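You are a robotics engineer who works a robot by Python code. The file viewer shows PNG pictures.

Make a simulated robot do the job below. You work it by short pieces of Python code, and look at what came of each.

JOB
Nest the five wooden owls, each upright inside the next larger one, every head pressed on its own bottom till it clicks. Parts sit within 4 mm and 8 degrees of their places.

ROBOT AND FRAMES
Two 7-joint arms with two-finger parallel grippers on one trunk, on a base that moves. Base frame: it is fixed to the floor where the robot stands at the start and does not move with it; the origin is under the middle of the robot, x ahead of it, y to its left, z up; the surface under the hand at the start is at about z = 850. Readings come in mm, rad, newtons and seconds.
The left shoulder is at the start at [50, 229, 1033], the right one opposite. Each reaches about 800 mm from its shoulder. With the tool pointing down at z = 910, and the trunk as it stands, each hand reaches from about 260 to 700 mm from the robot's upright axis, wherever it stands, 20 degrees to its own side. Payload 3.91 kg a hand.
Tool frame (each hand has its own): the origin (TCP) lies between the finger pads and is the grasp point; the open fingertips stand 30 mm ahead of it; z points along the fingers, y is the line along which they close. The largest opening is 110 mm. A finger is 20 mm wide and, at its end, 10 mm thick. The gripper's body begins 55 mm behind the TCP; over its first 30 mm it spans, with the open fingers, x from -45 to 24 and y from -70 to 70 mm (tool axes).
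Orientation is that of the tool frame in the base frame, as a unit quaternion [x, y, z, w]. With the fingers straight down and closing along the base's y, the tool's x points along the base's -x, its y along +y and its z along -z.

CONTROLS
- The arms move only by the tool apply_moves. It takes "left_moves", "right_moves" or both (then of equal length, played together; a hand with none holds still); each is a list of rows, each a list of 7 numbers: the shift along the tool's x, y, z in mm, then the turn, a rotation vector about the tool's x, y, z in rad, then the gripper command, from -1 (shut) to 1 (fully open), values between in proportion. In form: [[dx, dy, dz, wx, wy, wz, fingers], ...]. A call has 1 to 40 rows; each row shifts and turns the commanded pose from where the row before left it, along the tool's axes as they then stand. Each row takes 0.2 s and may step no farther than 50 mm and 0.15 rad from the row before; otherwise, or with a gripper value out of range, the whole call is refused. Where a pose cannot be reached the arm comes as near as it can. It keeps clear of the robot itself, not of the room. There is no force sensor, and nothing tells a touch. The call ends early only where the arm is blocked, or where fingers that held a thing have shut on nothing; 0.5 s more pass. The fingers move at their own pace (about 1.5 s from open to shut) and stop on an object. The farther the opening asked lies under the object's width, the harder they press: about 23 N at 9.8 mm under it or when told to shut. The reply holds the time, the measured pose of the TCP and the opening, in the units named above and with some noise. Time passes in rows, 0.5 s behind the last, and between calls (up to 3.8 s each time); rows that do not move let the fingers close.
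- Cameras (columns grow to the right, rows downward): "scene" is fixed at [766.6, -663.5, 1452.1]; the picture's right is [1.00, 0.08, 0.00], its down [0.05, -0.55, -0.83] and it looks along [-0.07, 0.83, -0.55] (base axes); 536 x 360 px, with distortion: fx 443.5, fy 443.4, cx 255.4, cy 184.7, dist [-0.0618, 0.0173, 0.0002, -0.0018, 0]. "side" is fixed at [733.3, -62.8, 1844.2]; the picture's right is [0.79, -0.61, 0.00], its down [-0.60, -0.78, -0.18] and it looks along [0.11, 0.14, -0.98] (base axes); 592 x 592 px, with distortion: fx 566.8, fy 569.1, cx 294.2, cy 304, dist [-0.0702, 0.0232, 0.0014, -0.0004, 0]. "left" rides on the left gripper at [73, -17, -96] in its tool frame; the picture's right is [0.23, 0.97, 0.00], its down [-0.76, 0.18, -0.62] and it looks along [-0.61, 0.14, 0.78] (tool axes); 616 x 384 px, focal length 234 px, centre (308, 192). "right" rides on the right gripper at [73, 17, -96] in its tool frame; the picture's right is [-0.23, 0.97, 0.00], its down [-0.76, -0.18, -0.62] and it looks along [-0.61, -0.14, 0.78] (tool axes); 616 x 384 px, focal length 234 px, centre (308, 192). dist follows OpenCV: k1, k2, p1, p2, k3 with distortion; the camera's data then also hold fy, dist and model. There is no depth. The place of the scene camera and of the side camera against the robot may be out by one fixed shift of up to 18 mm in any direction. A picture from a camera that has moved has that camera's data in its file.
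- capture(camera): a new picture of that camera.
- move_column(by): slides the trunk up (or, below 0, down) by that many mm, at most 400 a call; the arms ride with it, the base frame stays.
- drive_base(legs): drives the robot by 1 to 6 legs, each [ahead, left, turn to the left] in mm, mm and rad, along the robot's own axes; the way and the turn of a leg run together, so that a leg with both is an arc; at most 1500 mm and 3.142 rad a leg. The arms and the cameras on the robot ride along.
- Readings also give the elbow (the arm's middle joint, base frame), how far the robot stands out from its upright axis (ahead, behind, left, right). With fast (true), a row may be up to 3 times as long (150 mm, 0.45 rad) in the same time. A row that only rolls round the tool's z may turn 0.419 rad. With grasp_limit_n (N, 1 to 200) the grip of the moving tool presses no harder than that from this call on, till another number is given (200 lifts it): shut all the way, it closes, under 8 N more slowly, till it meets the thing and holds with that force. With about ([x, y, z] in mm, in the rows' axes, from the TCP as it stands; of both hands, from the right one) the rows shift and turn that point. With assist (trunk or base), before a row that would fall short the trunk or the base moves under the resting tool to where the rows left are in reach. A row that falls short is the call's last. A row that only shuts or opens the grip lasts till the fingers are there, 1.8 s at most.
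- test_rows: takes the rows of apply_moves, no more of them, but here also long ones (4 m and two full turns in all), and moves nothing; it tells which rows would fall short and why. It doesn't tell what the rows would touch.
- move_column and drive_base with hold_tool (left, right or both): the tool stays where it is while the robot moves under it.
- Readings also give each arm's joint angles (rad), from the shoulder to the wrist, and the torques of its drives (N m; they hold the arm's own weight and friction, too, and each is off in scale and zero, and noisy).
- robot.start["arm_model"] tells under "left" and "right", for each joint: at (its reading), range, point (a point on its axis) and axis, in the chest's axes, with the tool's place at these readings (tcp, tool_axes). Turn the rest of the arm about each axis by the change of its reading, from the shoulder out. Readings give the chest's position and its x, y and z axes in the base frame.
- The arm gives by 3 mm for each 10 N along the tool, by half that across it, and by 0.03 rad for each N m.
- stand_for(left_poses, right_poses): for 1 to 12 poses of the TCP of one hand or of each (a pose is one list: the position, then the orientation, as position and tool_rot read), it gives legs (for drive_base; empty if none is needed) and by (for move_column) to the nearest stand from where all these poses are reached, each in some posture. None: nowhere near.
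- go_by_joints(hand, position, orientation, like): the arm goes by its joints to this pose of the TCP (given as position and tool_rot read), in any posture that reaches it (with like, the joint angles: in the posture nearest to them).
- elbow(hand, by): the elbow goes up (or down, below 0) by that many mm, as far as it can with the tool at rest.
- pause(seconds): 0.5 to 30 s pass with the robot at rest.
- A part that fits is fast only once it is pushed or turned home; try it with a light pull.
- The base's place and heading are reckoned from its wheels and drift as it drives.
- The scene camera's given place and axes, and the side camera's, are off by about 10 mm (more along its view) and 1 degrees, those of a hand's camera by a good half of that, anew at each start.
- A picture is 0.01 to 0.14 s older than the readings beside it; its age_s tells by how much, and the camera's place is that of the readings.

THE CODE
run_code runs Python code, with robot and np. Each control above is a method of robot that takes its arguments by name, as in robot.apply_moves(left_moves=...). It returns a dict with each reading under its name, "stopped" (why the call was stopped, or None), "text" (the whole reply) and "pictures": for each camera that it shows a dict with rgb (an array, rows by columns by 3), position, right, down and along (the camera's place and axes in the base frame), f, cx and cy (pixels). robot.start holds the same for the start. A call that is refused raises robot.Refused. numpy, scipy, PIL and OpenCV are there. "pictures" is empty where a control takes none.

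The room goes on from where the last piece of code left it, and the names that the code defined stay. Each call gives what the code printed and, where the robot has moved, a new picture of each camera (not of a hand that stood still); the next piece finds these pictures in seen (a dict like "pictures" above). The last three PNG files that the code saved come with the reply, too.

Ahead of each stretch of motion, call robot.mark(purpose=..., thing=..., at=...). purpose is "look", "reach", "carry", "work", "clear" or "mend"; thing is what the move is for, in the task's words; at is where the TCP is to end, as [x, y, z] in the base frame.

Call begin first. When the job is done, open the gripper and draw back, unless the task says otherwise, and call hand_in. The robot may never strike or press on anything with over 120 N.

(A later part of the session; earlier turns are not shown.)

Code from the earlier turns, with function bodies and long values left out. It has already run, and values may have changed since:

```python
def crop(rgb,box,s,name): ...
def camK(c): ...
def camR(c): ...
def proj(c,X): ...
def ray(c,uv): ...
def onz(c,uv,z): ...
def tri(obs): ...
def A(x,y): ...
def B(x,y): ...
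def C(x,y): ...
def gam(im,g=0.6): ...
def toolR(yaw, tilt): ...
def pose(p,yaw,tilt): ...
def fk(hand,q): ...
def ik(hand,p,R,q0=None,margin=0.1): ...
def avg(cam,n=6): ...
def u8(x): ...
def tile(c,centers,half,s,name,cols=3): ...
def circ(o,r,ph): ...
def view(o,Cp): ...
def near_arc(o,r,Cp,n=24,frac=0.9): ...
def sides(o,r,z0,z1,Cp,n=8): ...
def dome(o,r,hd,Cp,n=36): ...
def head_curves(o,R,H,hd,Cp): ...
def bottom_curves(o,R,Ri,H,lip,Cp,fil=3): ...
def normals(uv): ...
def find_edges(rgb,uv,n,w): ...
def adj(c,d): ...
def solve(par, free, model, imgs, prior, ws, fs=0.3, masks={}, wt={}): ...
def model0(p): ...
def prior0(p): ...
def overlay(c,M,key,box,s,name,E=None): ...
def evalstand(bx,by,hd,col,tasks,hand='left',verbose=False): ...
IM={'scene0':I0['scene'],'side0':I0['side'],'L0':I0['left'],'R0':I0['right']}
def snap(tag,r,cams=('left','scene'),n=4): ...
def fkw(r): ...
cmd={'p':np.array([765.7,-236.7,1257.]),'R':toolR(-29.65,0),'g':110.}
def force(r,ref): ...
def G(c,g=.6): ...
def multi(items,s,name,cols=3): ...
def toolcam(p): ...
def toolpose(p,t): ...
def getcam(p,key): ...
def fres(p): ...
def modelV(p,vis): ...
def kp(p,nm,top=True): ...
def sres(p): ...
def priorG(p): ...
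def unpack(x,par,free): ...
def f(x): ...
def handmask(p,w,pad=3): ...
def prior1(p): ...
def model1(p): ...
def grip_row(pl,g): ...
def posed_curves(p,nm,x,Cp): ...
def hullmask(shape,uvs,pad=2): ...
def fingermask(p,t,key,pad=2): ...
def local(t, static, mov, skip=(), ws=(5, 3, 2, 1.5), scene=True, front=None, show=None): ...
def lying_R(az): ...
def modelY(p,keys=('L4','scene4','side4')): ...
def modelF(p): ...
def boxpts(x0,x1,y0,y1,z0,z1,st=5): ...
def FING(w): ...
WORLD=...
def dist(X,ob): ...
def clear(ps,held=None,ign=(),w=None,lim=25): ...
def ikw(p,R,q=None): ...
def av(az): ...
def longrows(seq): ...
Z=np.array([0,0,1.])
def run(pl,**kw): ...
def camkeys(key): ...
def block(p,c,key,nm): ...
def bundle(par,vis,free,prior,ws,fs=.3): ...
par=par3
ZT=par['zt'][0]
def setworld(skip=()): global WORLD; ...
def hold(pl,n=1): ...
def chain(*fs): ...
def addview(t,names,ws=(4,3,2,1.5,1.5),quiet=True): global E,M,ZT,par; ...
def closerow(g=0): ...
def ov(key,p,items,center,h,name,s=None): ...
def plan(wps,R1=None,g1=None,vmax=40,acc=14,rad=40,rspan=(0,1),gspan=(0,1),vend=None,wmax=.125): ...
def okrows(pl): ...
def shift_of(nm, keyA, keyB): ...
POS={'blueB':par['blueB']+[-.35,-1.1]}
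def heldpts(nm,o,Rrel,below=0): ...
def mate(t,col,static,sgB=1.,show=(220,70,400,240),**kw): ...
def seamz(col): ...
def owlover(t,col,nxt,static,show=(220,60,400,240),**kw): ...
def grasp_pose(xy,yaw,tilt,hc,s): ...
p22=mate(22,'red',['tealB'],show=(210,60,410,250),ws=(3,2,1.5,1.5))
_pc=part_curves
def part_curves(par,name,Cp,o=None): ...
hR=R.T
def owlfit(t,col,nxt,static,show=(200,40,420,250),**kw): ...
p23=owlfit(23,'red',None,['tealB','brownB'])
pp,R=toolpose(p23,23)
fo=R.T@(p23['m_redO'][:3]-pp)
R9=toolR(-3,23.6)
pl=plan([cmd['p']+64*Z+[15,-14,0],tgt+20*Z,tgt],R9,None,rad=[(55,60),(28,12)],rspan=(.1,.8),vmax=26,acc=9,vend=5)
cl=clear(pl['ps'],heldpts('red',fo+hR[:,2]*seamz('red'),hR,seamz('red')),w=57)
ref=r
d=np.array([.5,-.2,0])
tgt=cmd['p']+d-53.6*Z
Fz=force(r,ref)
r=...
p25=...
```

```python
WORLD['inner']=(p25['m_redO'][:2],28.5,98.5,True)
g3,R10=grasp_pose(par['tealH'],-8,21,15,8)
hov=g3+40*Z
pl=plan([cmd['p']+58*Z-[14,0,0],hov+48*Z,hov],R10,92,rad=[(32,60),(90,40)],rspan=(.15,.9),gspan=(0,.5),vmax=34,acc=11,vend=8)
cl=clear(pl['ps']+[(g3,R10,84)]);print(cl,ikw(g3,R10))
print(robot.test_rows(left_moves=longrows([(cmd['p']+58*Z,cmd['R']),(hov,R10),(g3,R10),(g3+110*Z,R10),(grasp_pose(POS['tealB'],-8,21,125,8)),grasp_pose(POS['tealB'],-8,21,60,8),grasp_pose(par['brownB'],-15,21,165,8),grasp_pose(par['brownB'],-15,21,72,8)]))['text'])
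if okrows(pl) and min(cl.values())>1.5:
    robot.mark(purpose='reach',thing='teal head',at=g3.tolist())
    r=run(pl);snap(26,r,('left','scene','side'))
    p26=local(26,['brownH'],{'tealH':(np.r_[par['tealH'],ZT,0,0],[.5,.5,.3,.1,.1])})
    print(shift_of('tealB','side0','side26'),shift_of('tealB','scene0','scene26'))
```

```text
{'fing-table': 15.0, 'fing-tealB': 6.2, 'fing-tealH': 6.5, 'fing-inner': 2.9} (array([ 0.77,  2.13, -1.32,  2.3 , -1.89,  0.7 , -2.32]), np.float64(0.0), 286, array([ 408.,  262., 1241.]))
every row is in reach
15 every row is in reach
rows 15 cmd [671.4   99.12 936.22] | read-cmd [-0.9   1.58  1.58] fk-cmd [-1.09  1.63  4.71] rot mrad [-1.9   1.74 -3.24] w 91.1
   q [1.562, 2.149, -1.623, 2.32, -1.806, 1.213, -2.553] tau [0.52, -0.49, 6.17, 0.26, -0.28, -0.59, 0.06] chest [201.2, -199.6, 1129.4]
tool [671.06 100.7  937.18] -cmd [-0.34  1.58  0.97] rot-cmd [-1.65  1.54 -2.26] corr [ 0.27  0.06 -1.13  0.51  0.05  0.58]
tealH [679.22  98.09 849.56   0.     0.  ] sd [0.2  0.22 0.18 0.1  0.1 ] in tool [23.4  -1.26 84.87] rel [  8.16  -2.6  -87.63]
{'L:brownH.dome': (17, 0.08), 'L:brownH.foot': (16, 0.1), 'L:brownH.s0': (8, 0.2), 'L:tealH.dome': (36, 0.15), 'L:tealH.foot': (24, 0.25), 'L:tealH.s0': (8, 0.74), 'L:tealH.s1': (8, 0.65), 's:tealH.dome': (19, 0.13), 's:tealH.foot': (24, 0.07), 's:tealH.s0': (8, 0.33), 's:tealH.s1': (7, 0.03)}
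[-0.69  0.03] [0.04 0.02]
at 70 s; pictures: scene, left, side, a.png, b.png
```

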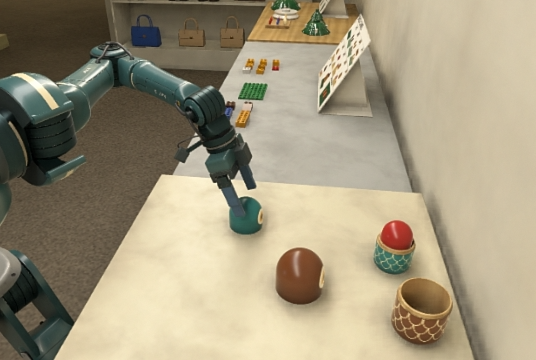

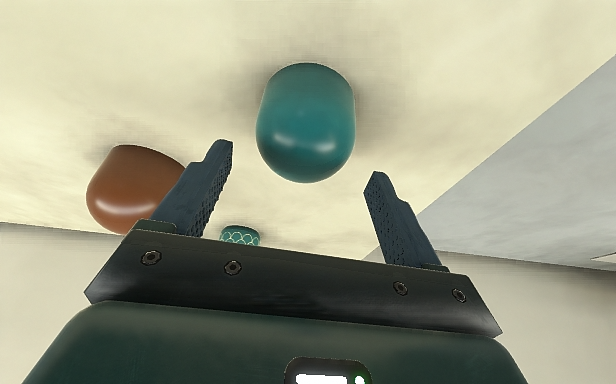

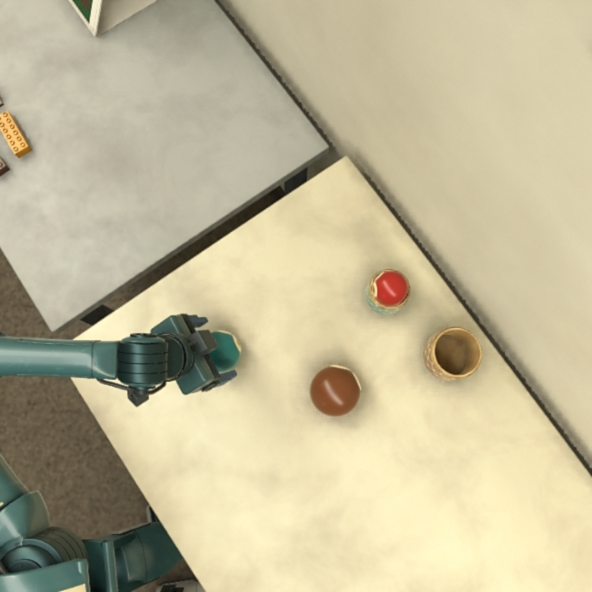

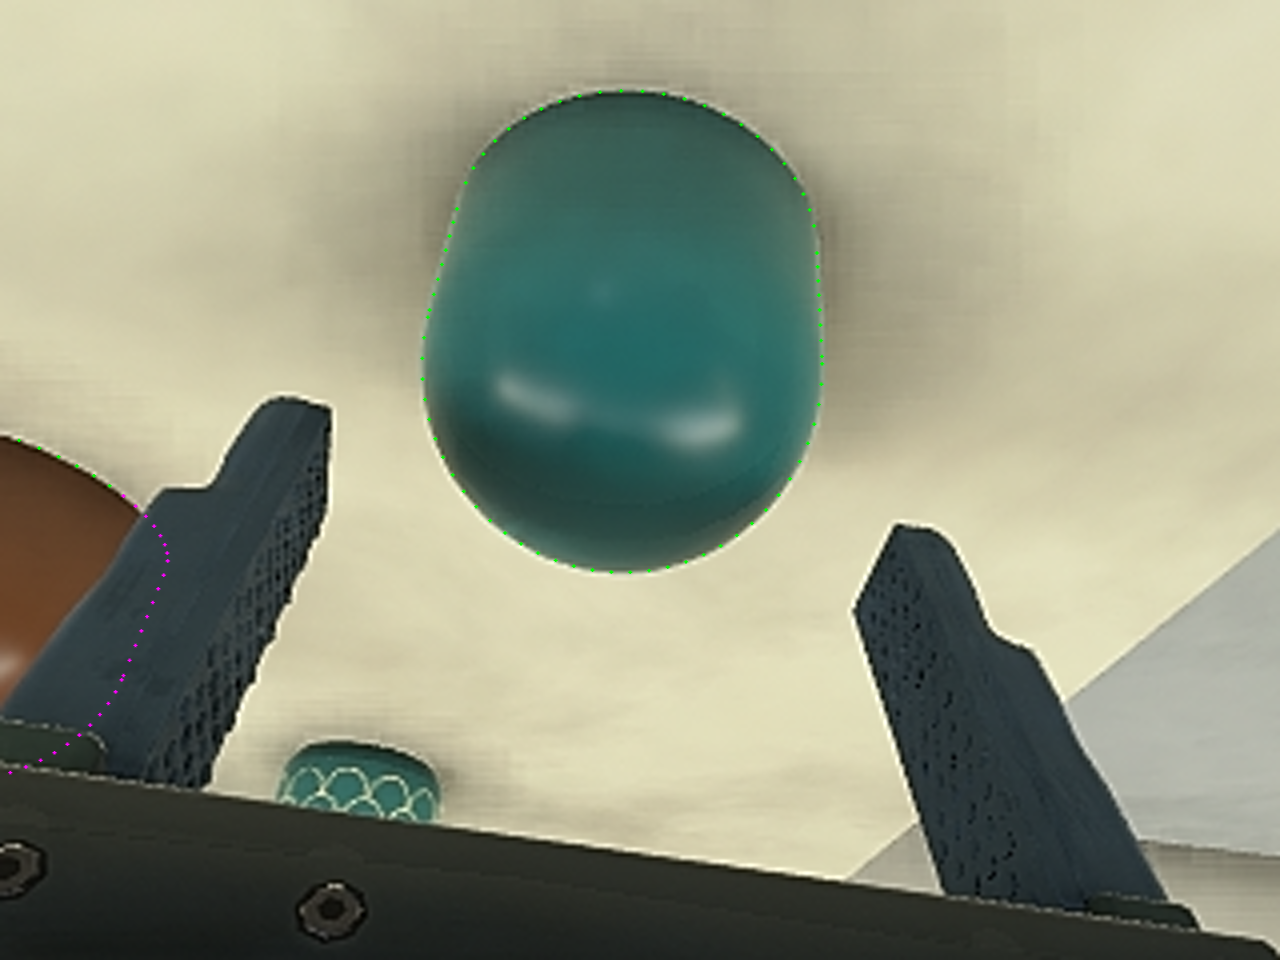

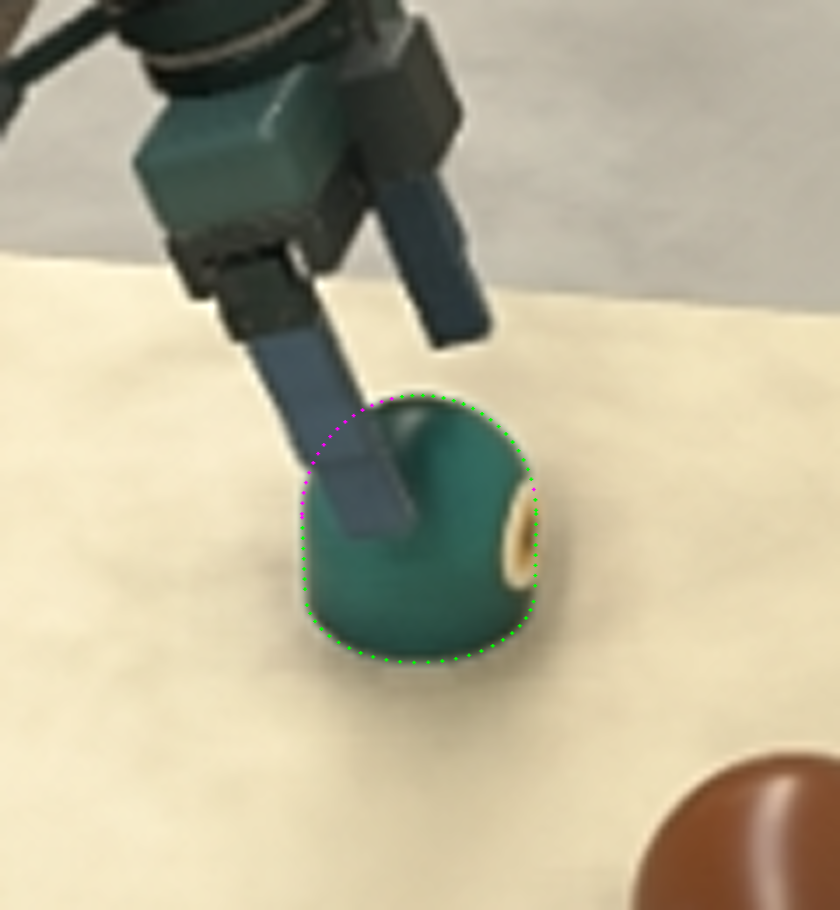

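```python
off=(toolpose(p26,26)[0]-cmd['p'])*[.7,.7,1]
r=run(grip_row(hold(plan([g3-off],None,82,vmax=18,acc=9,vend=7)),0));snap(27,r)
p27=local(27,['brownH'],{'tealH':(np.r_[par['tealH'],ZT,0,0],[3,3,.3,10,10])},show=(190,60,430,260))
pp,R=toolpose(p27,27);ho=R.T@(p27['m_tealH'][:3]-pp);hR=R.T
POS['tealB']=par['tealB']+[0,-.3]
inner=WORLD['inner'];setworld(['blueH','blueB','redH','redB','tealH']);WORLD['inner']=inner
R11=toolR(-10,21);tgt=np.r_[POS['tealB'],ZT+par['teal'][2]+4]-R11@ho
pl=plan([cmd['p']+90*Z+[20,0,0],tgt+56*Z,tgt],R11,None,rad=[(80,100),(36,16)],rspan=(.3,.8),vmax=32,acc=10,vend=4)
cl=clear(pl['ps'],heldpts('teal',ho,hR),w=71);print(cl)
if abs(r['left_width']-71)<2 and np.abs(p27['m_tealH'][3:]).max()<25 and okrows(pl) and min(cl.values())>1.5:
    robot.mark(purpose='carry',thing='teal head onto the teal bottom',at=(tgt-11.4*Z).tolist())
    r=run(pl);snap(28,r);p28=mate(28,'teal',['brownB'],sgB=.4,show=(190,30,430,260),ws=(3,2,1.5,1.5))
    pp,R=toolpose(p28,28);print('by grip',pp+R@ho)
```

```text
rows 7 cmd [671.64  98.02 895.25] | read-cmd [-1.14  1.48  0.35] fk-cmd [-1.32  1.24  3.7 ] rot mrad [-2.04 -0.22 -3.21] w 70.4
   q [1.513, 2.121, -1.759, 2.304, -1.93, 1.072, -2.494] tau [1.64, -0.18, 6.65, 0.4, -0.21, -0.46, -0.08] chest [201.2, -199.7, 1129.4]
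tool [670.91  98.81 895.4 ] -cmd [-0.74  0.79  0.15] rot-cmd [-2.12  0.15 -3.08] corr [ 0.4  -0.12 -1.24  0.13 -0.04 -0.06]
tealH [678.58  97.47 849.62  -1.01   7.41] sd [0.29 0.3  0.18 5.92 7.79] in tool [ 9.14 -0.13 45.53] rel [  7.68  -1.34 -45.78]
{'L:brownH.dome': (16, 0.14), 'L:brownH.foot': (21, 0.14), 'L:brownH.s0': (8, 0.15), 'L:tealH.dome': (24, 0.08), 'L:tealH.foot': (24, 0.14), 'L:tealH.s1': (5, 0.74), 's:tealH.dome': (14, 0.16), 's:tealH.foot': (21, 0.18), 's:tealH.s0': (8, 0.26)}
{'fing-table': 18.6, 'fing-tealB': 18.2, 'fing-inner': 7.5, 'held-table': 4.3, 'held-tealB': 3.9, 'held-inner': 5.0}
19 every row is in reach
rows 19 cmd [965.51   1.05 960.16] | read-cmd [ 0.19 -0.25 -0.86] fk-cmd [-0.64 -0.74  2.09] rot mrad [ 4.44  2.83 -1.84] w 70.4
   q [1.52, 1.122, -1.463, 1.096, -1.737, 1.271, -2.815] tau [11.22, -0.14, 7.39, -0.4, -0.06, -0.41, -0.11] chest [202.3, -198.1, 1130.4]
tool [965.37  -0.34 959.71] -cmd [-0.14 -1.39 -0.45] rot-cmd [ 2.77  2.46 -1.95] corr [ 0.04 -0.81 -0.42 -0.62  0.13 -0.3 ]
tealH [972.53  -1.54 913.82   6.66  20.77] sd [ 0.25  0.19  0.19  5.71 10.27] in tool [ 9.53 -0.03 45.47] rel [  7.16  -1.2  -45.89]
tealB [973.1   -0.42 849.74   0.    -0.  ] sd [0.17 0.16 0.17 0.1  0.1 ] in tool [ 31.99   1.02 105.49] rel [   7.73   -0.09 -109.97]
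{'L:brownB.rim': (40, 0.2), 'L:brownB.paint': (24, 0.23), 'L:brownB.s0': (8, 0.48), 'L:brownB.s1': (7, 0.61), 'L:tealH.dome': (24, 0.1), 'L:tealH.foot': (24, 0.32), 'L:tealH.s1': (5, 0.06), 'L:tealB.paint': (24, 0.29), 'L:tealB.s0': (7, 0.2), 'L:tealB.s1': (8, 0.3), 's:tealH.dome': (8, 0.68), 's:tealH.foot': (23, 0.34), 's:tealH.s0': (7, 0.76), 's:tealH.s1': (7, 0.19), 's:tealB.paint': (16, 0.59), 's:tealB.s0': (6, 0.16), 's:tealB.s1': (6, 0.22)}
by grip [972.89  -1.71 913.9 ]
at 77 s; pictures: scene, left, side, a.png, b.png
```

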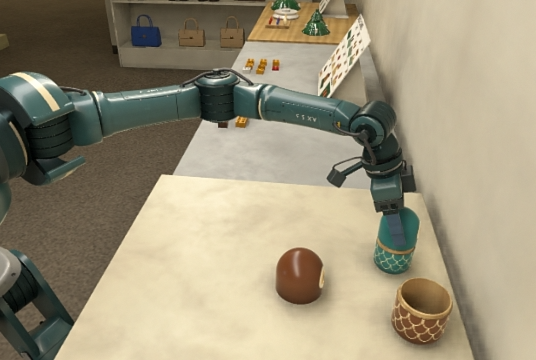

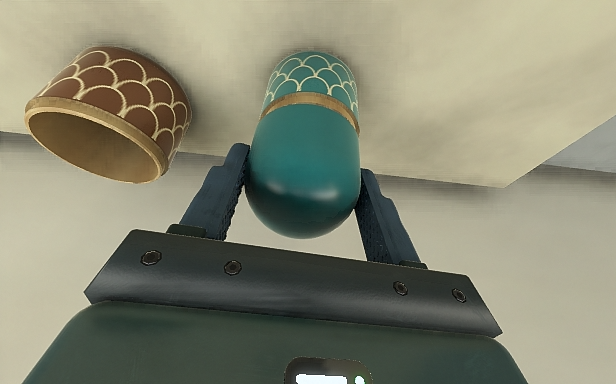

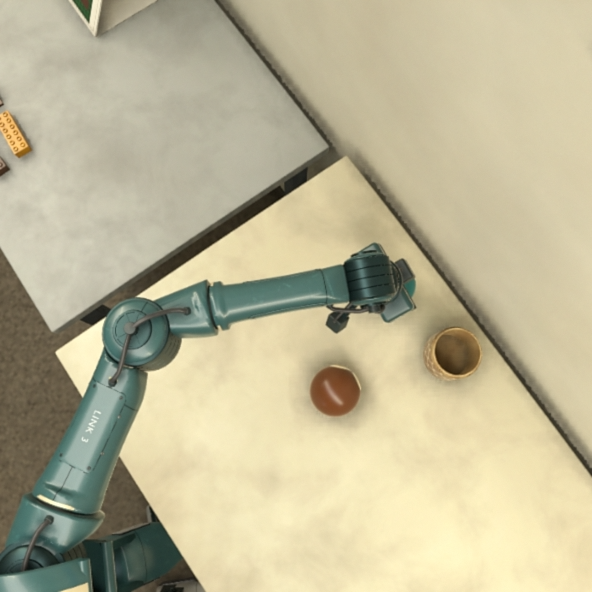

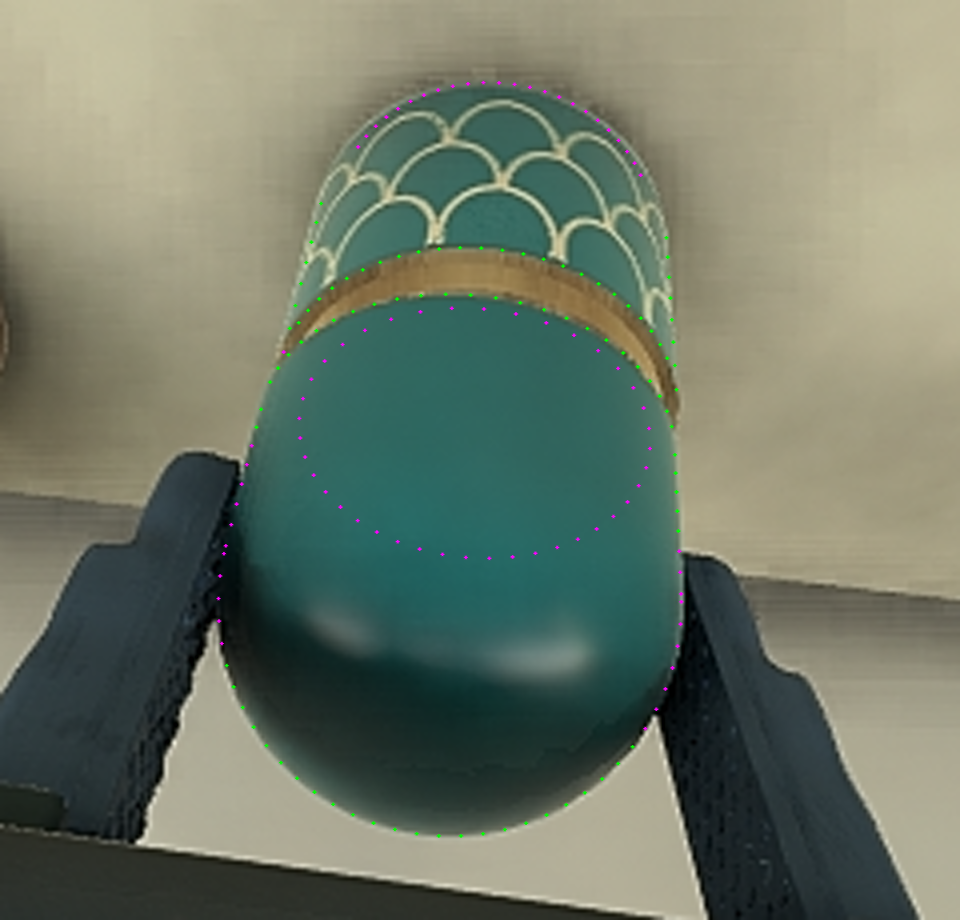

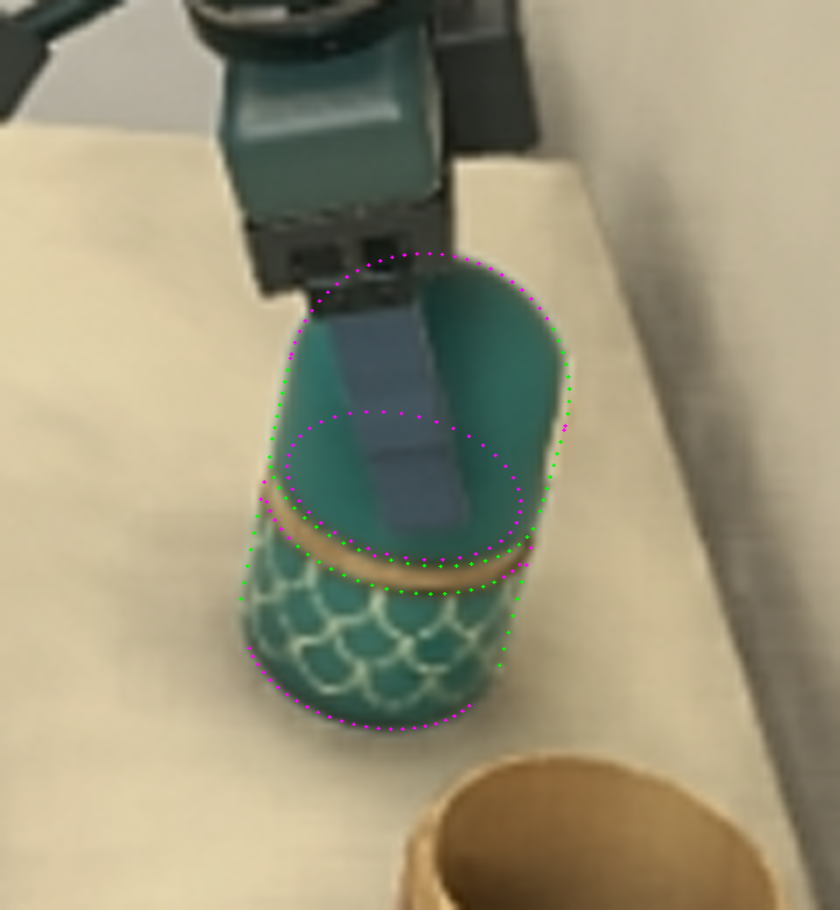

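```python
ref=r
d=np.array([.3,.8,0]);tgt=cmd['p']+d-7.5*Z
robot.mark(purpose='work',thing='press the teal head on its bottom',at=(tgt-3.3*Z).tolist())
r=run(plan([cmd['p']+d-1.5*Z,tgt],None,None,rad=1,vmax=3,acc=3));snap(29,r);Fz=force(r,ref);print('F',Fz)
p29=mate(29,'teal',['brownB'],show=(190,30,430,260),ws=(3,2,1.5,1.5))
gap=p29['m_tealH'][2]-ZT-seamz('teal');print('gap',gap)
if Fz[2]<4 and gap<5.6:
    ref=r
    r=run(hold(plan([cmd['p']-(gap+7.5)*Z],None,None,vmax=3,acc=3)));snap(30,r);print('F',force(r,ref))
    p30=mate(30,'teal',['brownB'],show=(190,30,430,260),ws=(3,2,1.5,1.5))
    multi([(G(IM['L29'],.8),(308,125),75),(G(IM['L30'],.8),(308,125),75),(G(IM['scene29'],.8),(397,243),36),(G(IM['scene30'],.8),(397,243),36)],500,'c.png',2)
```

```text
rows 4 cmd [965.81   1.85 952.66] | read-cmd [-0.31 -0.05 -0.26] fk-cmd [-0.78 -0.77  2.85] rot mrad [ 4.44  2.83 -1.84] w 70.4
   q [1.506, 1.122, -1.464, 1.093, -1.735, 1.257, -2.815] tau [10.72, -0.18, 7.11, -0.14, -0.08, -0.56, -0.1] chest [202.4, -198.2, 1130.4]
F [-0.05  0.22  0.96]
tool [965.59   0.83 953.87] -cmd [-0.22 -1.02  1.21] rot-cmd [ 5.43  2.11 -1.81] corr [ 0.02 -0.89  0.3   0.72  0.07 -0.13]
tealH [972.85  -0.34 907.98   3.12  19.96] sd [ 0.27  0.2   0.19  5.64 10.12] in tool [ 9.44 -0.11 45.51] rel [  7.27  -1.17 -45.89]
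tealB [973.36  -0.38 849.64  -0.     0.  ] sd [0.19 0.19 0.18 0.1  0.1 ] in tool [ 29.7   -0.34 100.22] rel [   7.78   -1.21 -104.23]
{'L:brownB.rim': (40, 0.26), 'L:brownB.paint': (23, 0.22), 'L:brownB.s0': (8, 0.4), 'L:brownB.s1': (8, 0.15), 'L:tealH.dome': (24, 0.09), 'L:tealH.foot': (24, 0.23), 'L:tealH.s1': (5, 0.1), 'L:tealB.paint': (18, 0.16), 'L:tealB.s0': (6, 0.61), 'L:tealB.s1': (6, 0.65), 's:tealH.dome': (9, 0.7), 's:tealH.foot': (20, 0.3), 's:tealH.s0': (8, 0.78), 's:tealH.s1': (6, 0.43), 's:tealB.s0': (6, 0.21), 's:tealB.s1': (6, 0.06)}
gap 5.020550723558564
rows 7 cmd [965.81   1.85 940.14] | read-cmd [ 0.89 -1.15  7.46] fk-cmd [ 0.1  -0.43  8.89] rot mrad [-1.26 -8.88  1.37] w 70.4
   q [1.489, 1.127, -1.463, 1.098, -1.735, 1.23, -2.81] tau [4.58, -0.53, 1.88, 0.66, 0.47, 0.16, -0.04] chest [198.2, -199.1, 1131.1]
F [ 3.08  0.46 12.11]
tool [965.79   0.4  948.27] -cmd [-0.01 -1.46  8.13] rot-cmd [-3.18 -8.09 -0.35] corr [-0.21 -1.04  0.33 -1.2  -0.08 -0.65]
tealH [972.83  -1.14 902.93  -3.09 -12.48] sd [ 0.27  0.22  0.21  5.78 11.55] in tool [ 9.91 -0.21 44.83] rel [  7.04  -1.54 -45.35]
tealB [973.04  -1.65 849.63  -0.     0.  ] sd [0.29 0.21 0.2  0.1  0.1 ] in tool [29.16 -0.58 94.54] rel [  7.25  -2.04 -98.65]
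{'L:brownB.rim': (40, 0.19), 'L:brownB.paint': (24, 0.3), 'L:brownB.s0': (8, 0.57), 'L:brownB.s1': (8, 0.75), 'L:tealH.dome': (24, 0.09), 'L:tealH.foot': (17, 0.2), 'L:tealH.s0': (3, 0.27), 'L:tealH.s1': (5, 0.21), 'L:tealB.s0': (6, 0.35), 'L:tealB.s1': (5, 0.22), 's:tealH.dome': (8, 0.57), 's:tealH.foot': (17, 0.35), 's:tealH.s0': (8, 0.83), 's:tealH.s1': (7, 0.43), 's:tealB.s0': (5, 0.46), 's:tealB.s1': (5, 0.47)}
at 79 s; pictures: scene, left, side, a.png, b.png, c.png
```

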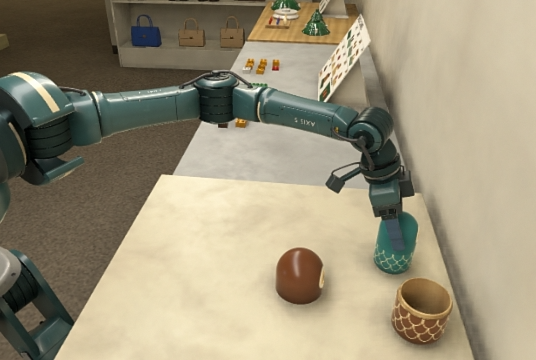

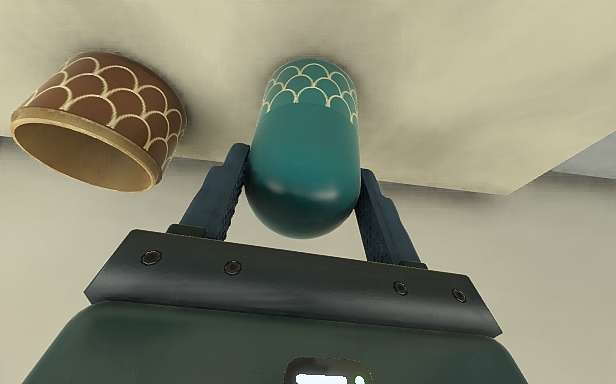

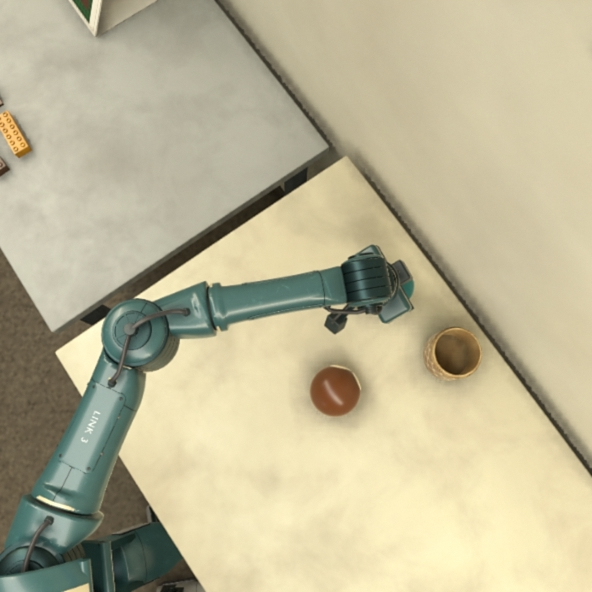

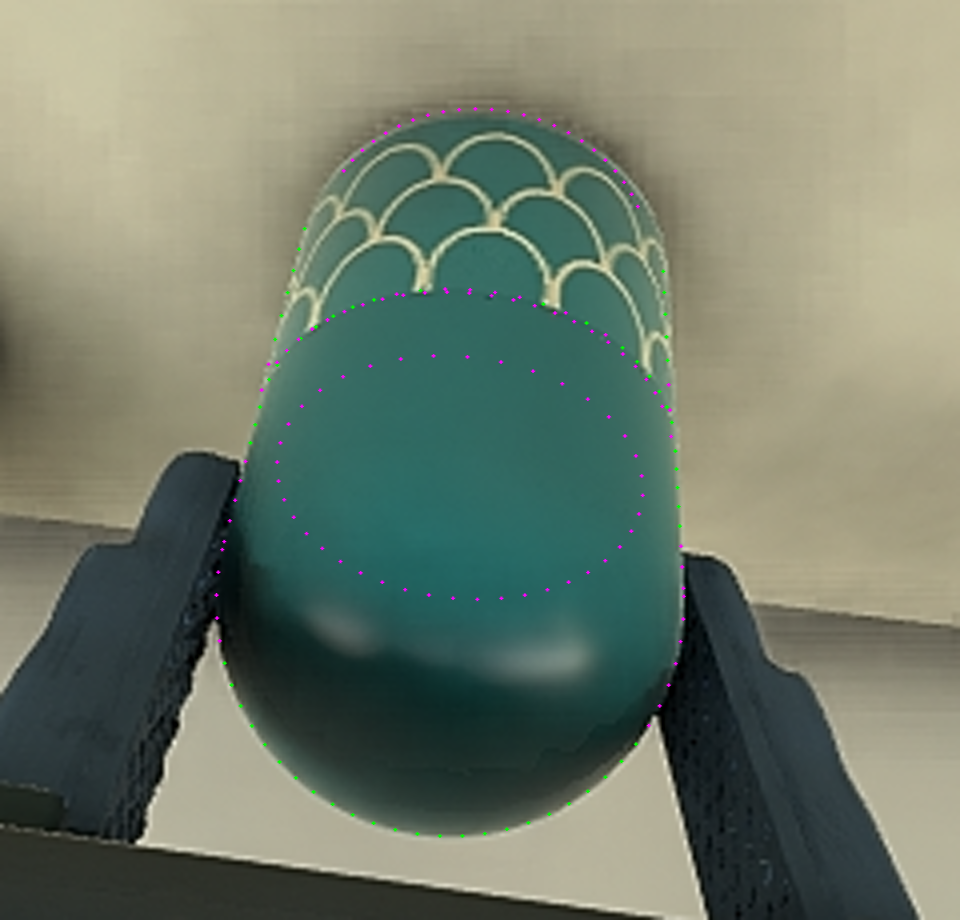

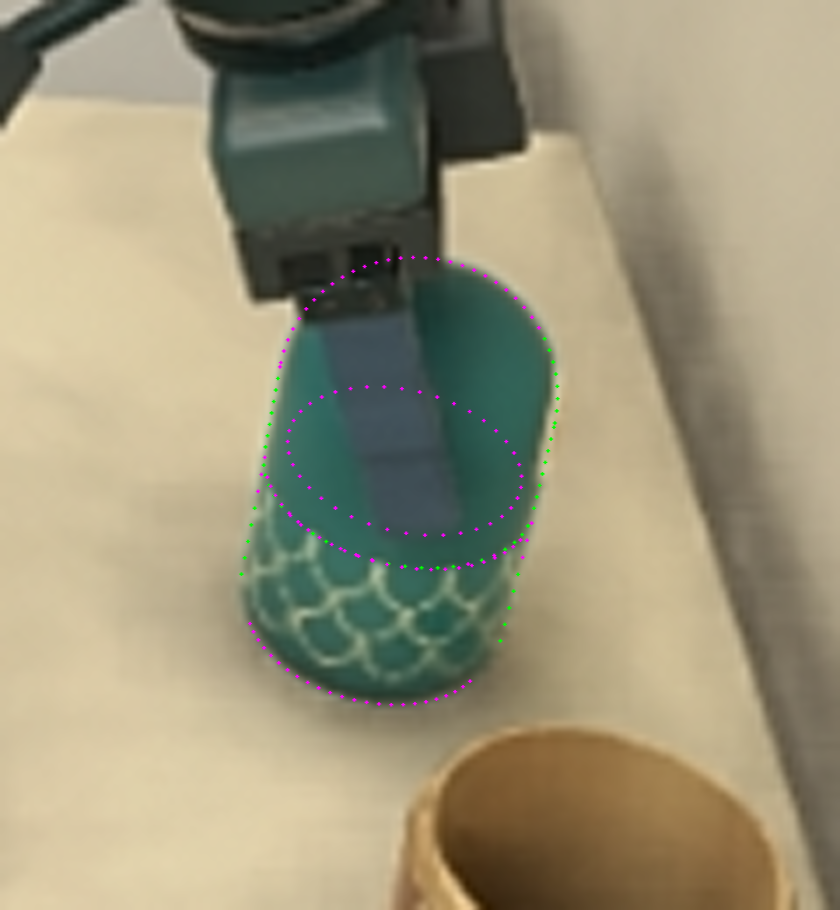

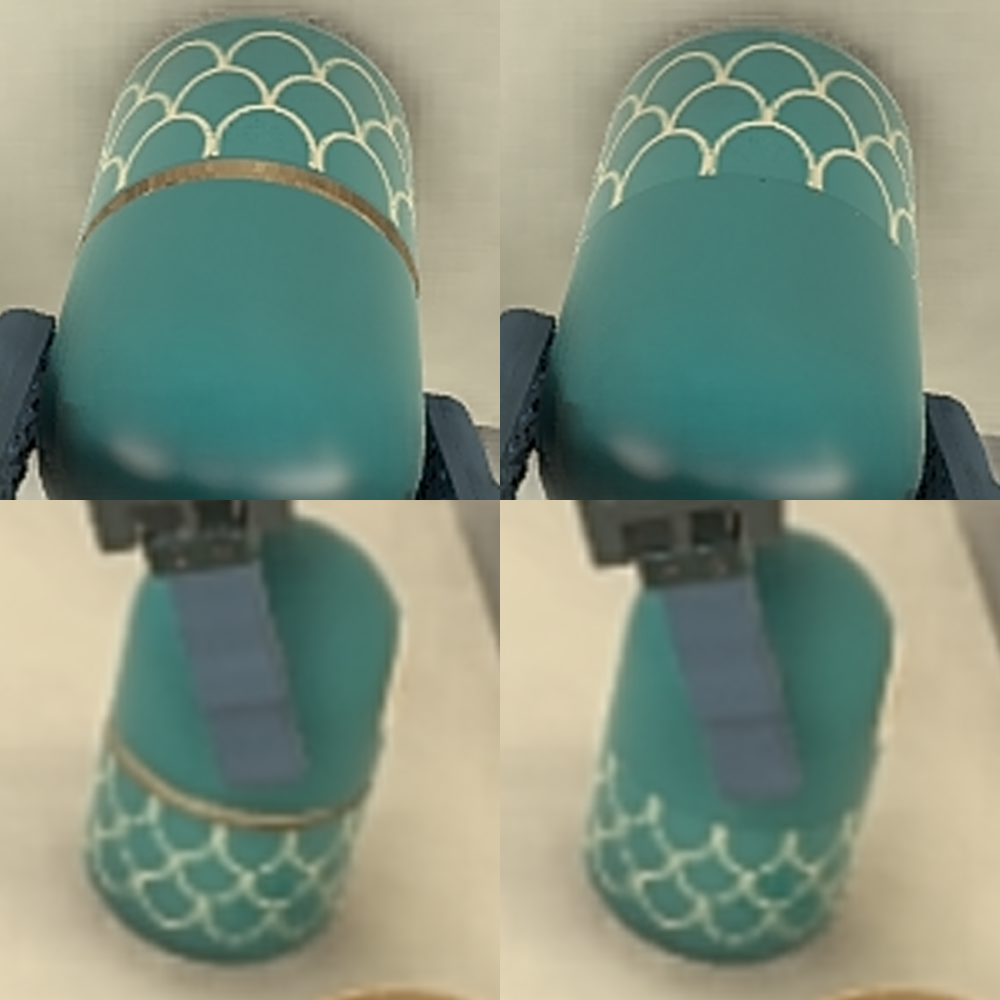

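```python
tgt=cmd['p']+[0,0,21]
robot.mark(purpose='work',thing='light pull on the teal head',at=tgt.tolist())
r=run(plan([tgt],None,None,vmax=8,acc=5));snap(31,r);print('F',force(r,ref))
pp,R=toolpose(p30,30);fo=R.T@(p30['m_tealB'][:3]-pp);hR=R.T
p31=owlfit(31,'teal',None,['brownB'],show=(190,30,430,260))
multi([(G(IM['L30'],.8),(308,125),75),(G(IM['L31'],.8),(308,125),75),(G(IM['scene30'],.8),(397,240),40),(G(IM['scene31'],.8),(397,240),40)],500,'c.png',2)
```

```text
rows 5 cmd [965.81   1.85 961.14] | read-cmd [-0.31 -0.35 -0.64] fk-cmd [-1.05  0.52  2.54] rot mrad [ 2.48  3.   -2.2 ] w 70.4
   q [1.518, 1.124, -1.454, 1.093, -1.738, 1.278, -2.82] tau [12.39, 0.03, 8.13, 0.09, -0.22, -0.63, -0.05] chest [201.3, -198.4, 1130.0]
F [ 1.03 -0.18 -3.58]
tool [965.54   1.37 961.32] -cmd [-0.27 -0.48  0.18] rot-cmd [ 3.76  3.09 -1.78] corr [ 0.53 -0.76 -0.31  1.31  0.94  0.12]
tealO [972.89   0.04 862.38  -0.1   -1.99] sd [0.4  0.27 0.25 2.93 6.83] in tool [28.13 -0.33 95.15] rel [  7.35  -1.33 -98.94]
{'L:brownB.rim': (40, 0.23), 'L:brownB.paint': (24, 0.25), 'L:brownB.s0': (8, 0.58), 'L:brownB.s1': (8, 0.5), 'L:tealO.dome': (24, 0.09), 'L:tealO.s0': (16, 0.4), 'L:tealO.s1': (20, 0.23), 's:tealO.dome': (8, 0.47), 's:tealO.s0': (24, 0.34), 's:tealO.s1': (23, 0.43)}
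at 81 s; pictures: scene, left, side, a.png, b.png, c.png
```

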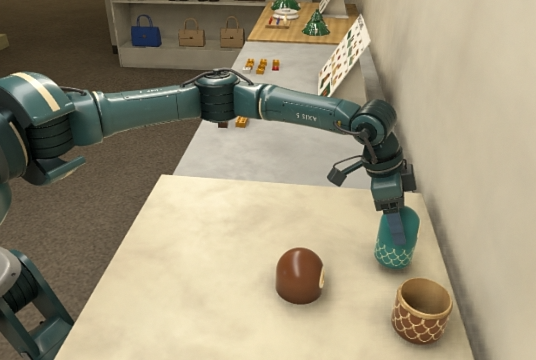

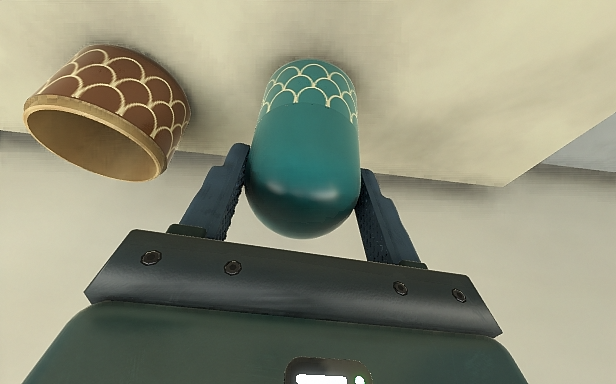

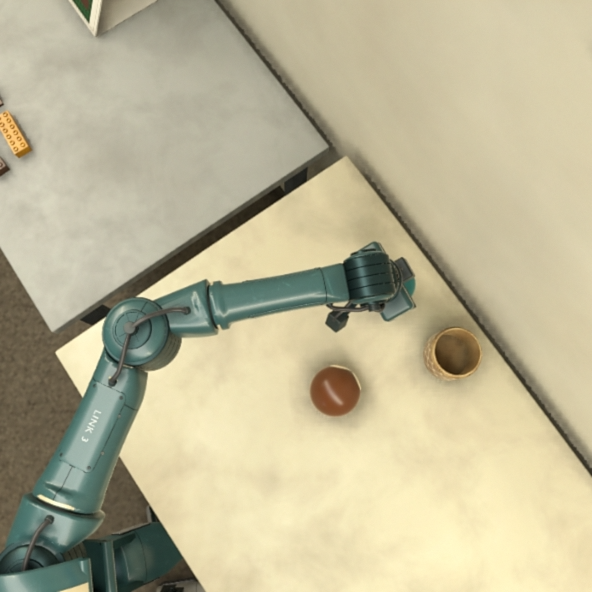

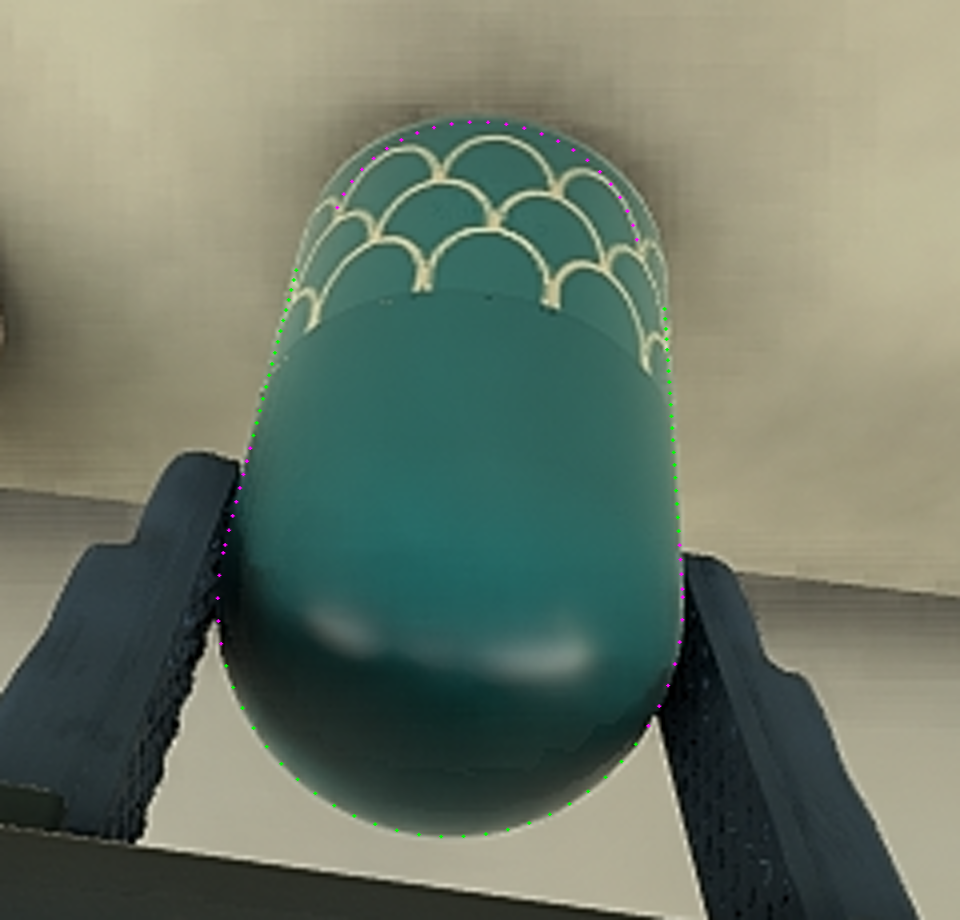

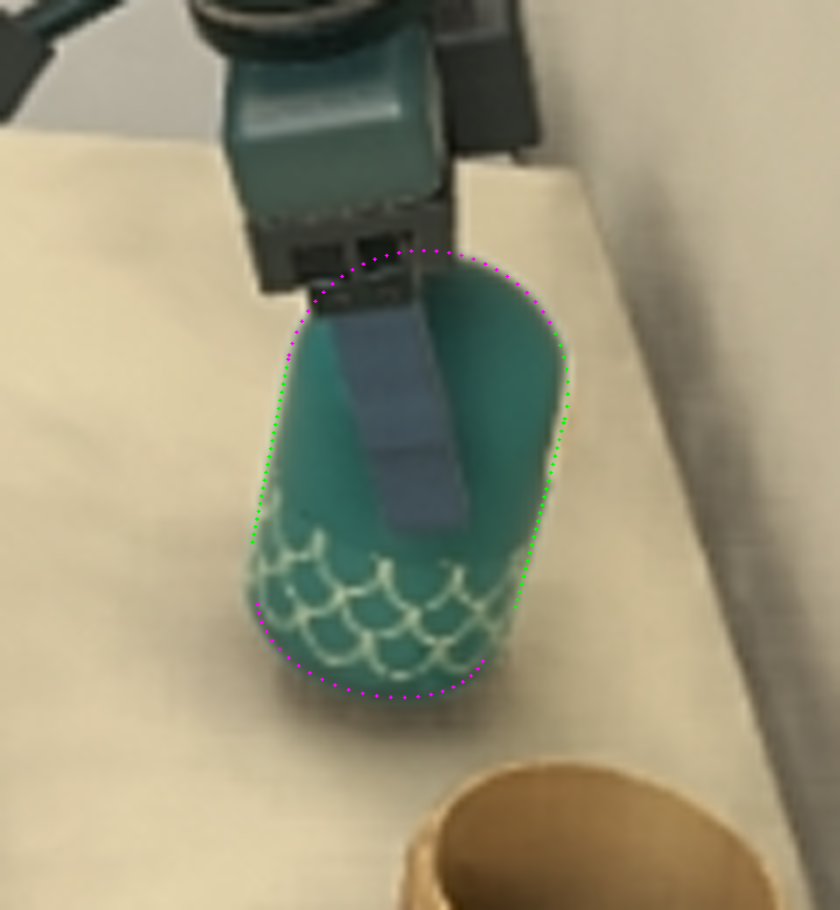

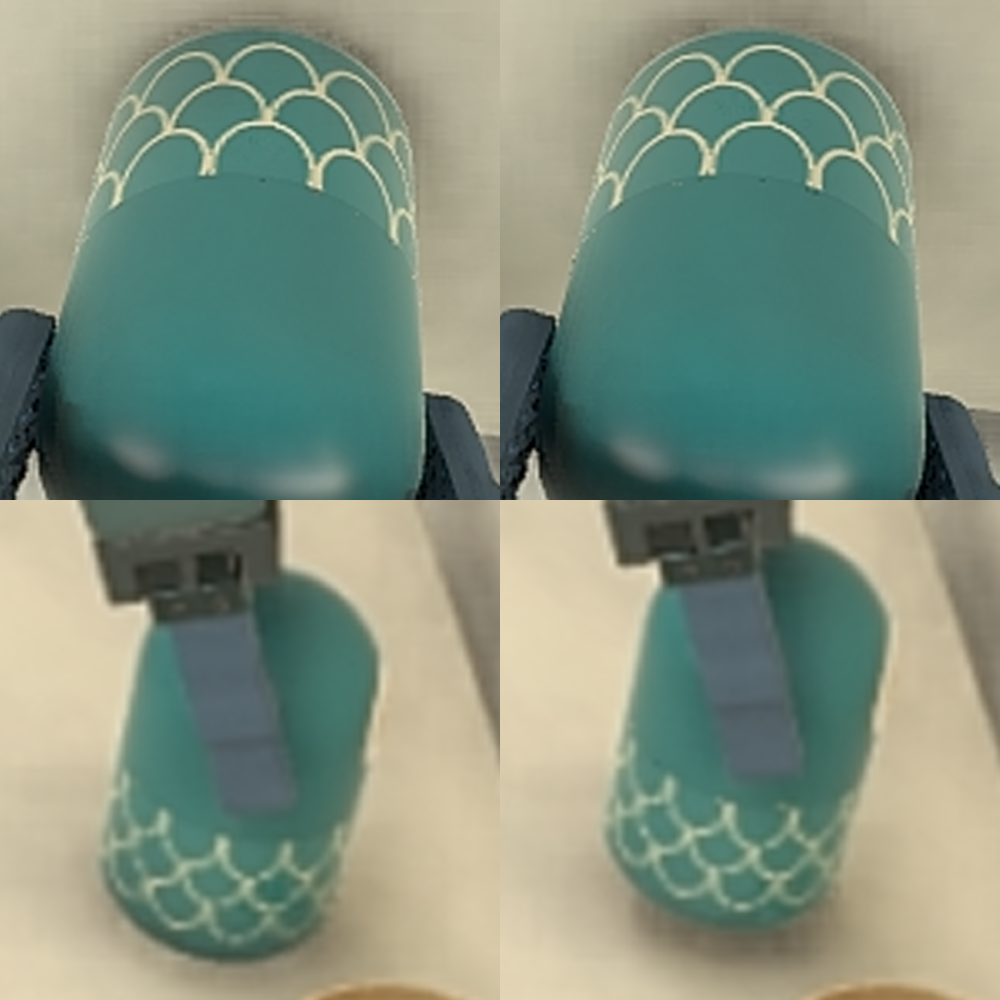

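```python
pp,R=toolpose(p31,31);fo=R.T@(p31['m_tealO'][:3]-pp);hR=R.T
setworld(['blueH','blueB','redH','redB','tealH','tealB']);POS['brownB']=par['brownB'].copy()
R12=toolR(-17,21.2);tgt=np.r_[POS['brownB'],ZT+par['brown'][2]+6]-R12@fo+[.6,.8,0]
pl=plan([cmd['p']+80*Z+[1,-10,0],tgt+19*Z,tgt],R12,None,rad=[(65,55),(28,12)],rspan=(.1,.8),vmax=24,acc=8,vend=5)
cl=clear(pl['ps'],heldpts('teal',fo+hR[:,2]*seamz('teal'),hR,seamz('teal')),w=71);print(cl)
if okrows(pl) and min(cl.values())>1.5:
    robot.mark(purpose='carry',thing='teal owl into the brown bottom',at=(tgt-72*Z).tolist())
    r=run(pl);snap(32,r)
    p32=owlfit(32,'teal','brown',[],show=(190,0,430,260))
```

```text
{'held-table': 16.3, 'held-brownB': 5.7}
13 every row is in reach
rows 13 cmd [ 982.45 -148.08 1027.7 ] | read-cmd [-1.05  1.78  0.3 ] fk-cmd [-1.09  1.42  1.42] rot mrad [ 0.6  -0.28 -1.35] w 70.4
   q [1.642, 0.75, -1.419, 0.853, -1.78, 1.405, -2.824] tau [14.83, -0.78, 6.8, 0.01, -0.03, -0.8, -0.11] chest [201.4, -198.4, 1130.0]
tool [ 982.08 -147.82 1027.63] -cmd [-0.38  0.26 -0.07] rot-cmd [-0.73 -0.47 -1.97] corr [-0.24 -0.95 -0.51 -0.96  0.21 -0.05]
tealO [ 990.17 -151.55  928.89  -17.46  -17.76] sd [0.35 0.27 0.37 2.93 5.98] in tool [27.54 -1.13 95.23] rel [  8.09  -3.73 -98.74]
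brownB [ 989.84 -151.67  849.55    0.      0.  ] sd [0.16 0.21 0.18 0.1  0.1 ] in tool [ 56.53  -1.29 169.08] rel [   7.77   -3.85 -178.08]
{'L:tealO.dome': (23, 0.06), 'L:tealO.s0': (16, 0.39), 'L:tealO.s1': (20, 0.19), 'L:brownB.rim': (20, 0.18), 'L:brownB.paint': (24, 0.43), 'L:brownB.s0': (8, 0.62), 'L:brownB.s1': (8, 0.91), 's:tealO.dome': (8, 0.57), 's:tealO.s0': (24, 0.79), 's:tealO.s1': (23, 0.25), 's:brownB.rim': (22, 0.26), 's:brownB.paint': (24, 0.51), 's:brownB.s0': (6, 0.25), 's:brownB.s1': (7, 0.51)}
at 84 s; pictures: scene, left, side, a.png, b.png
```

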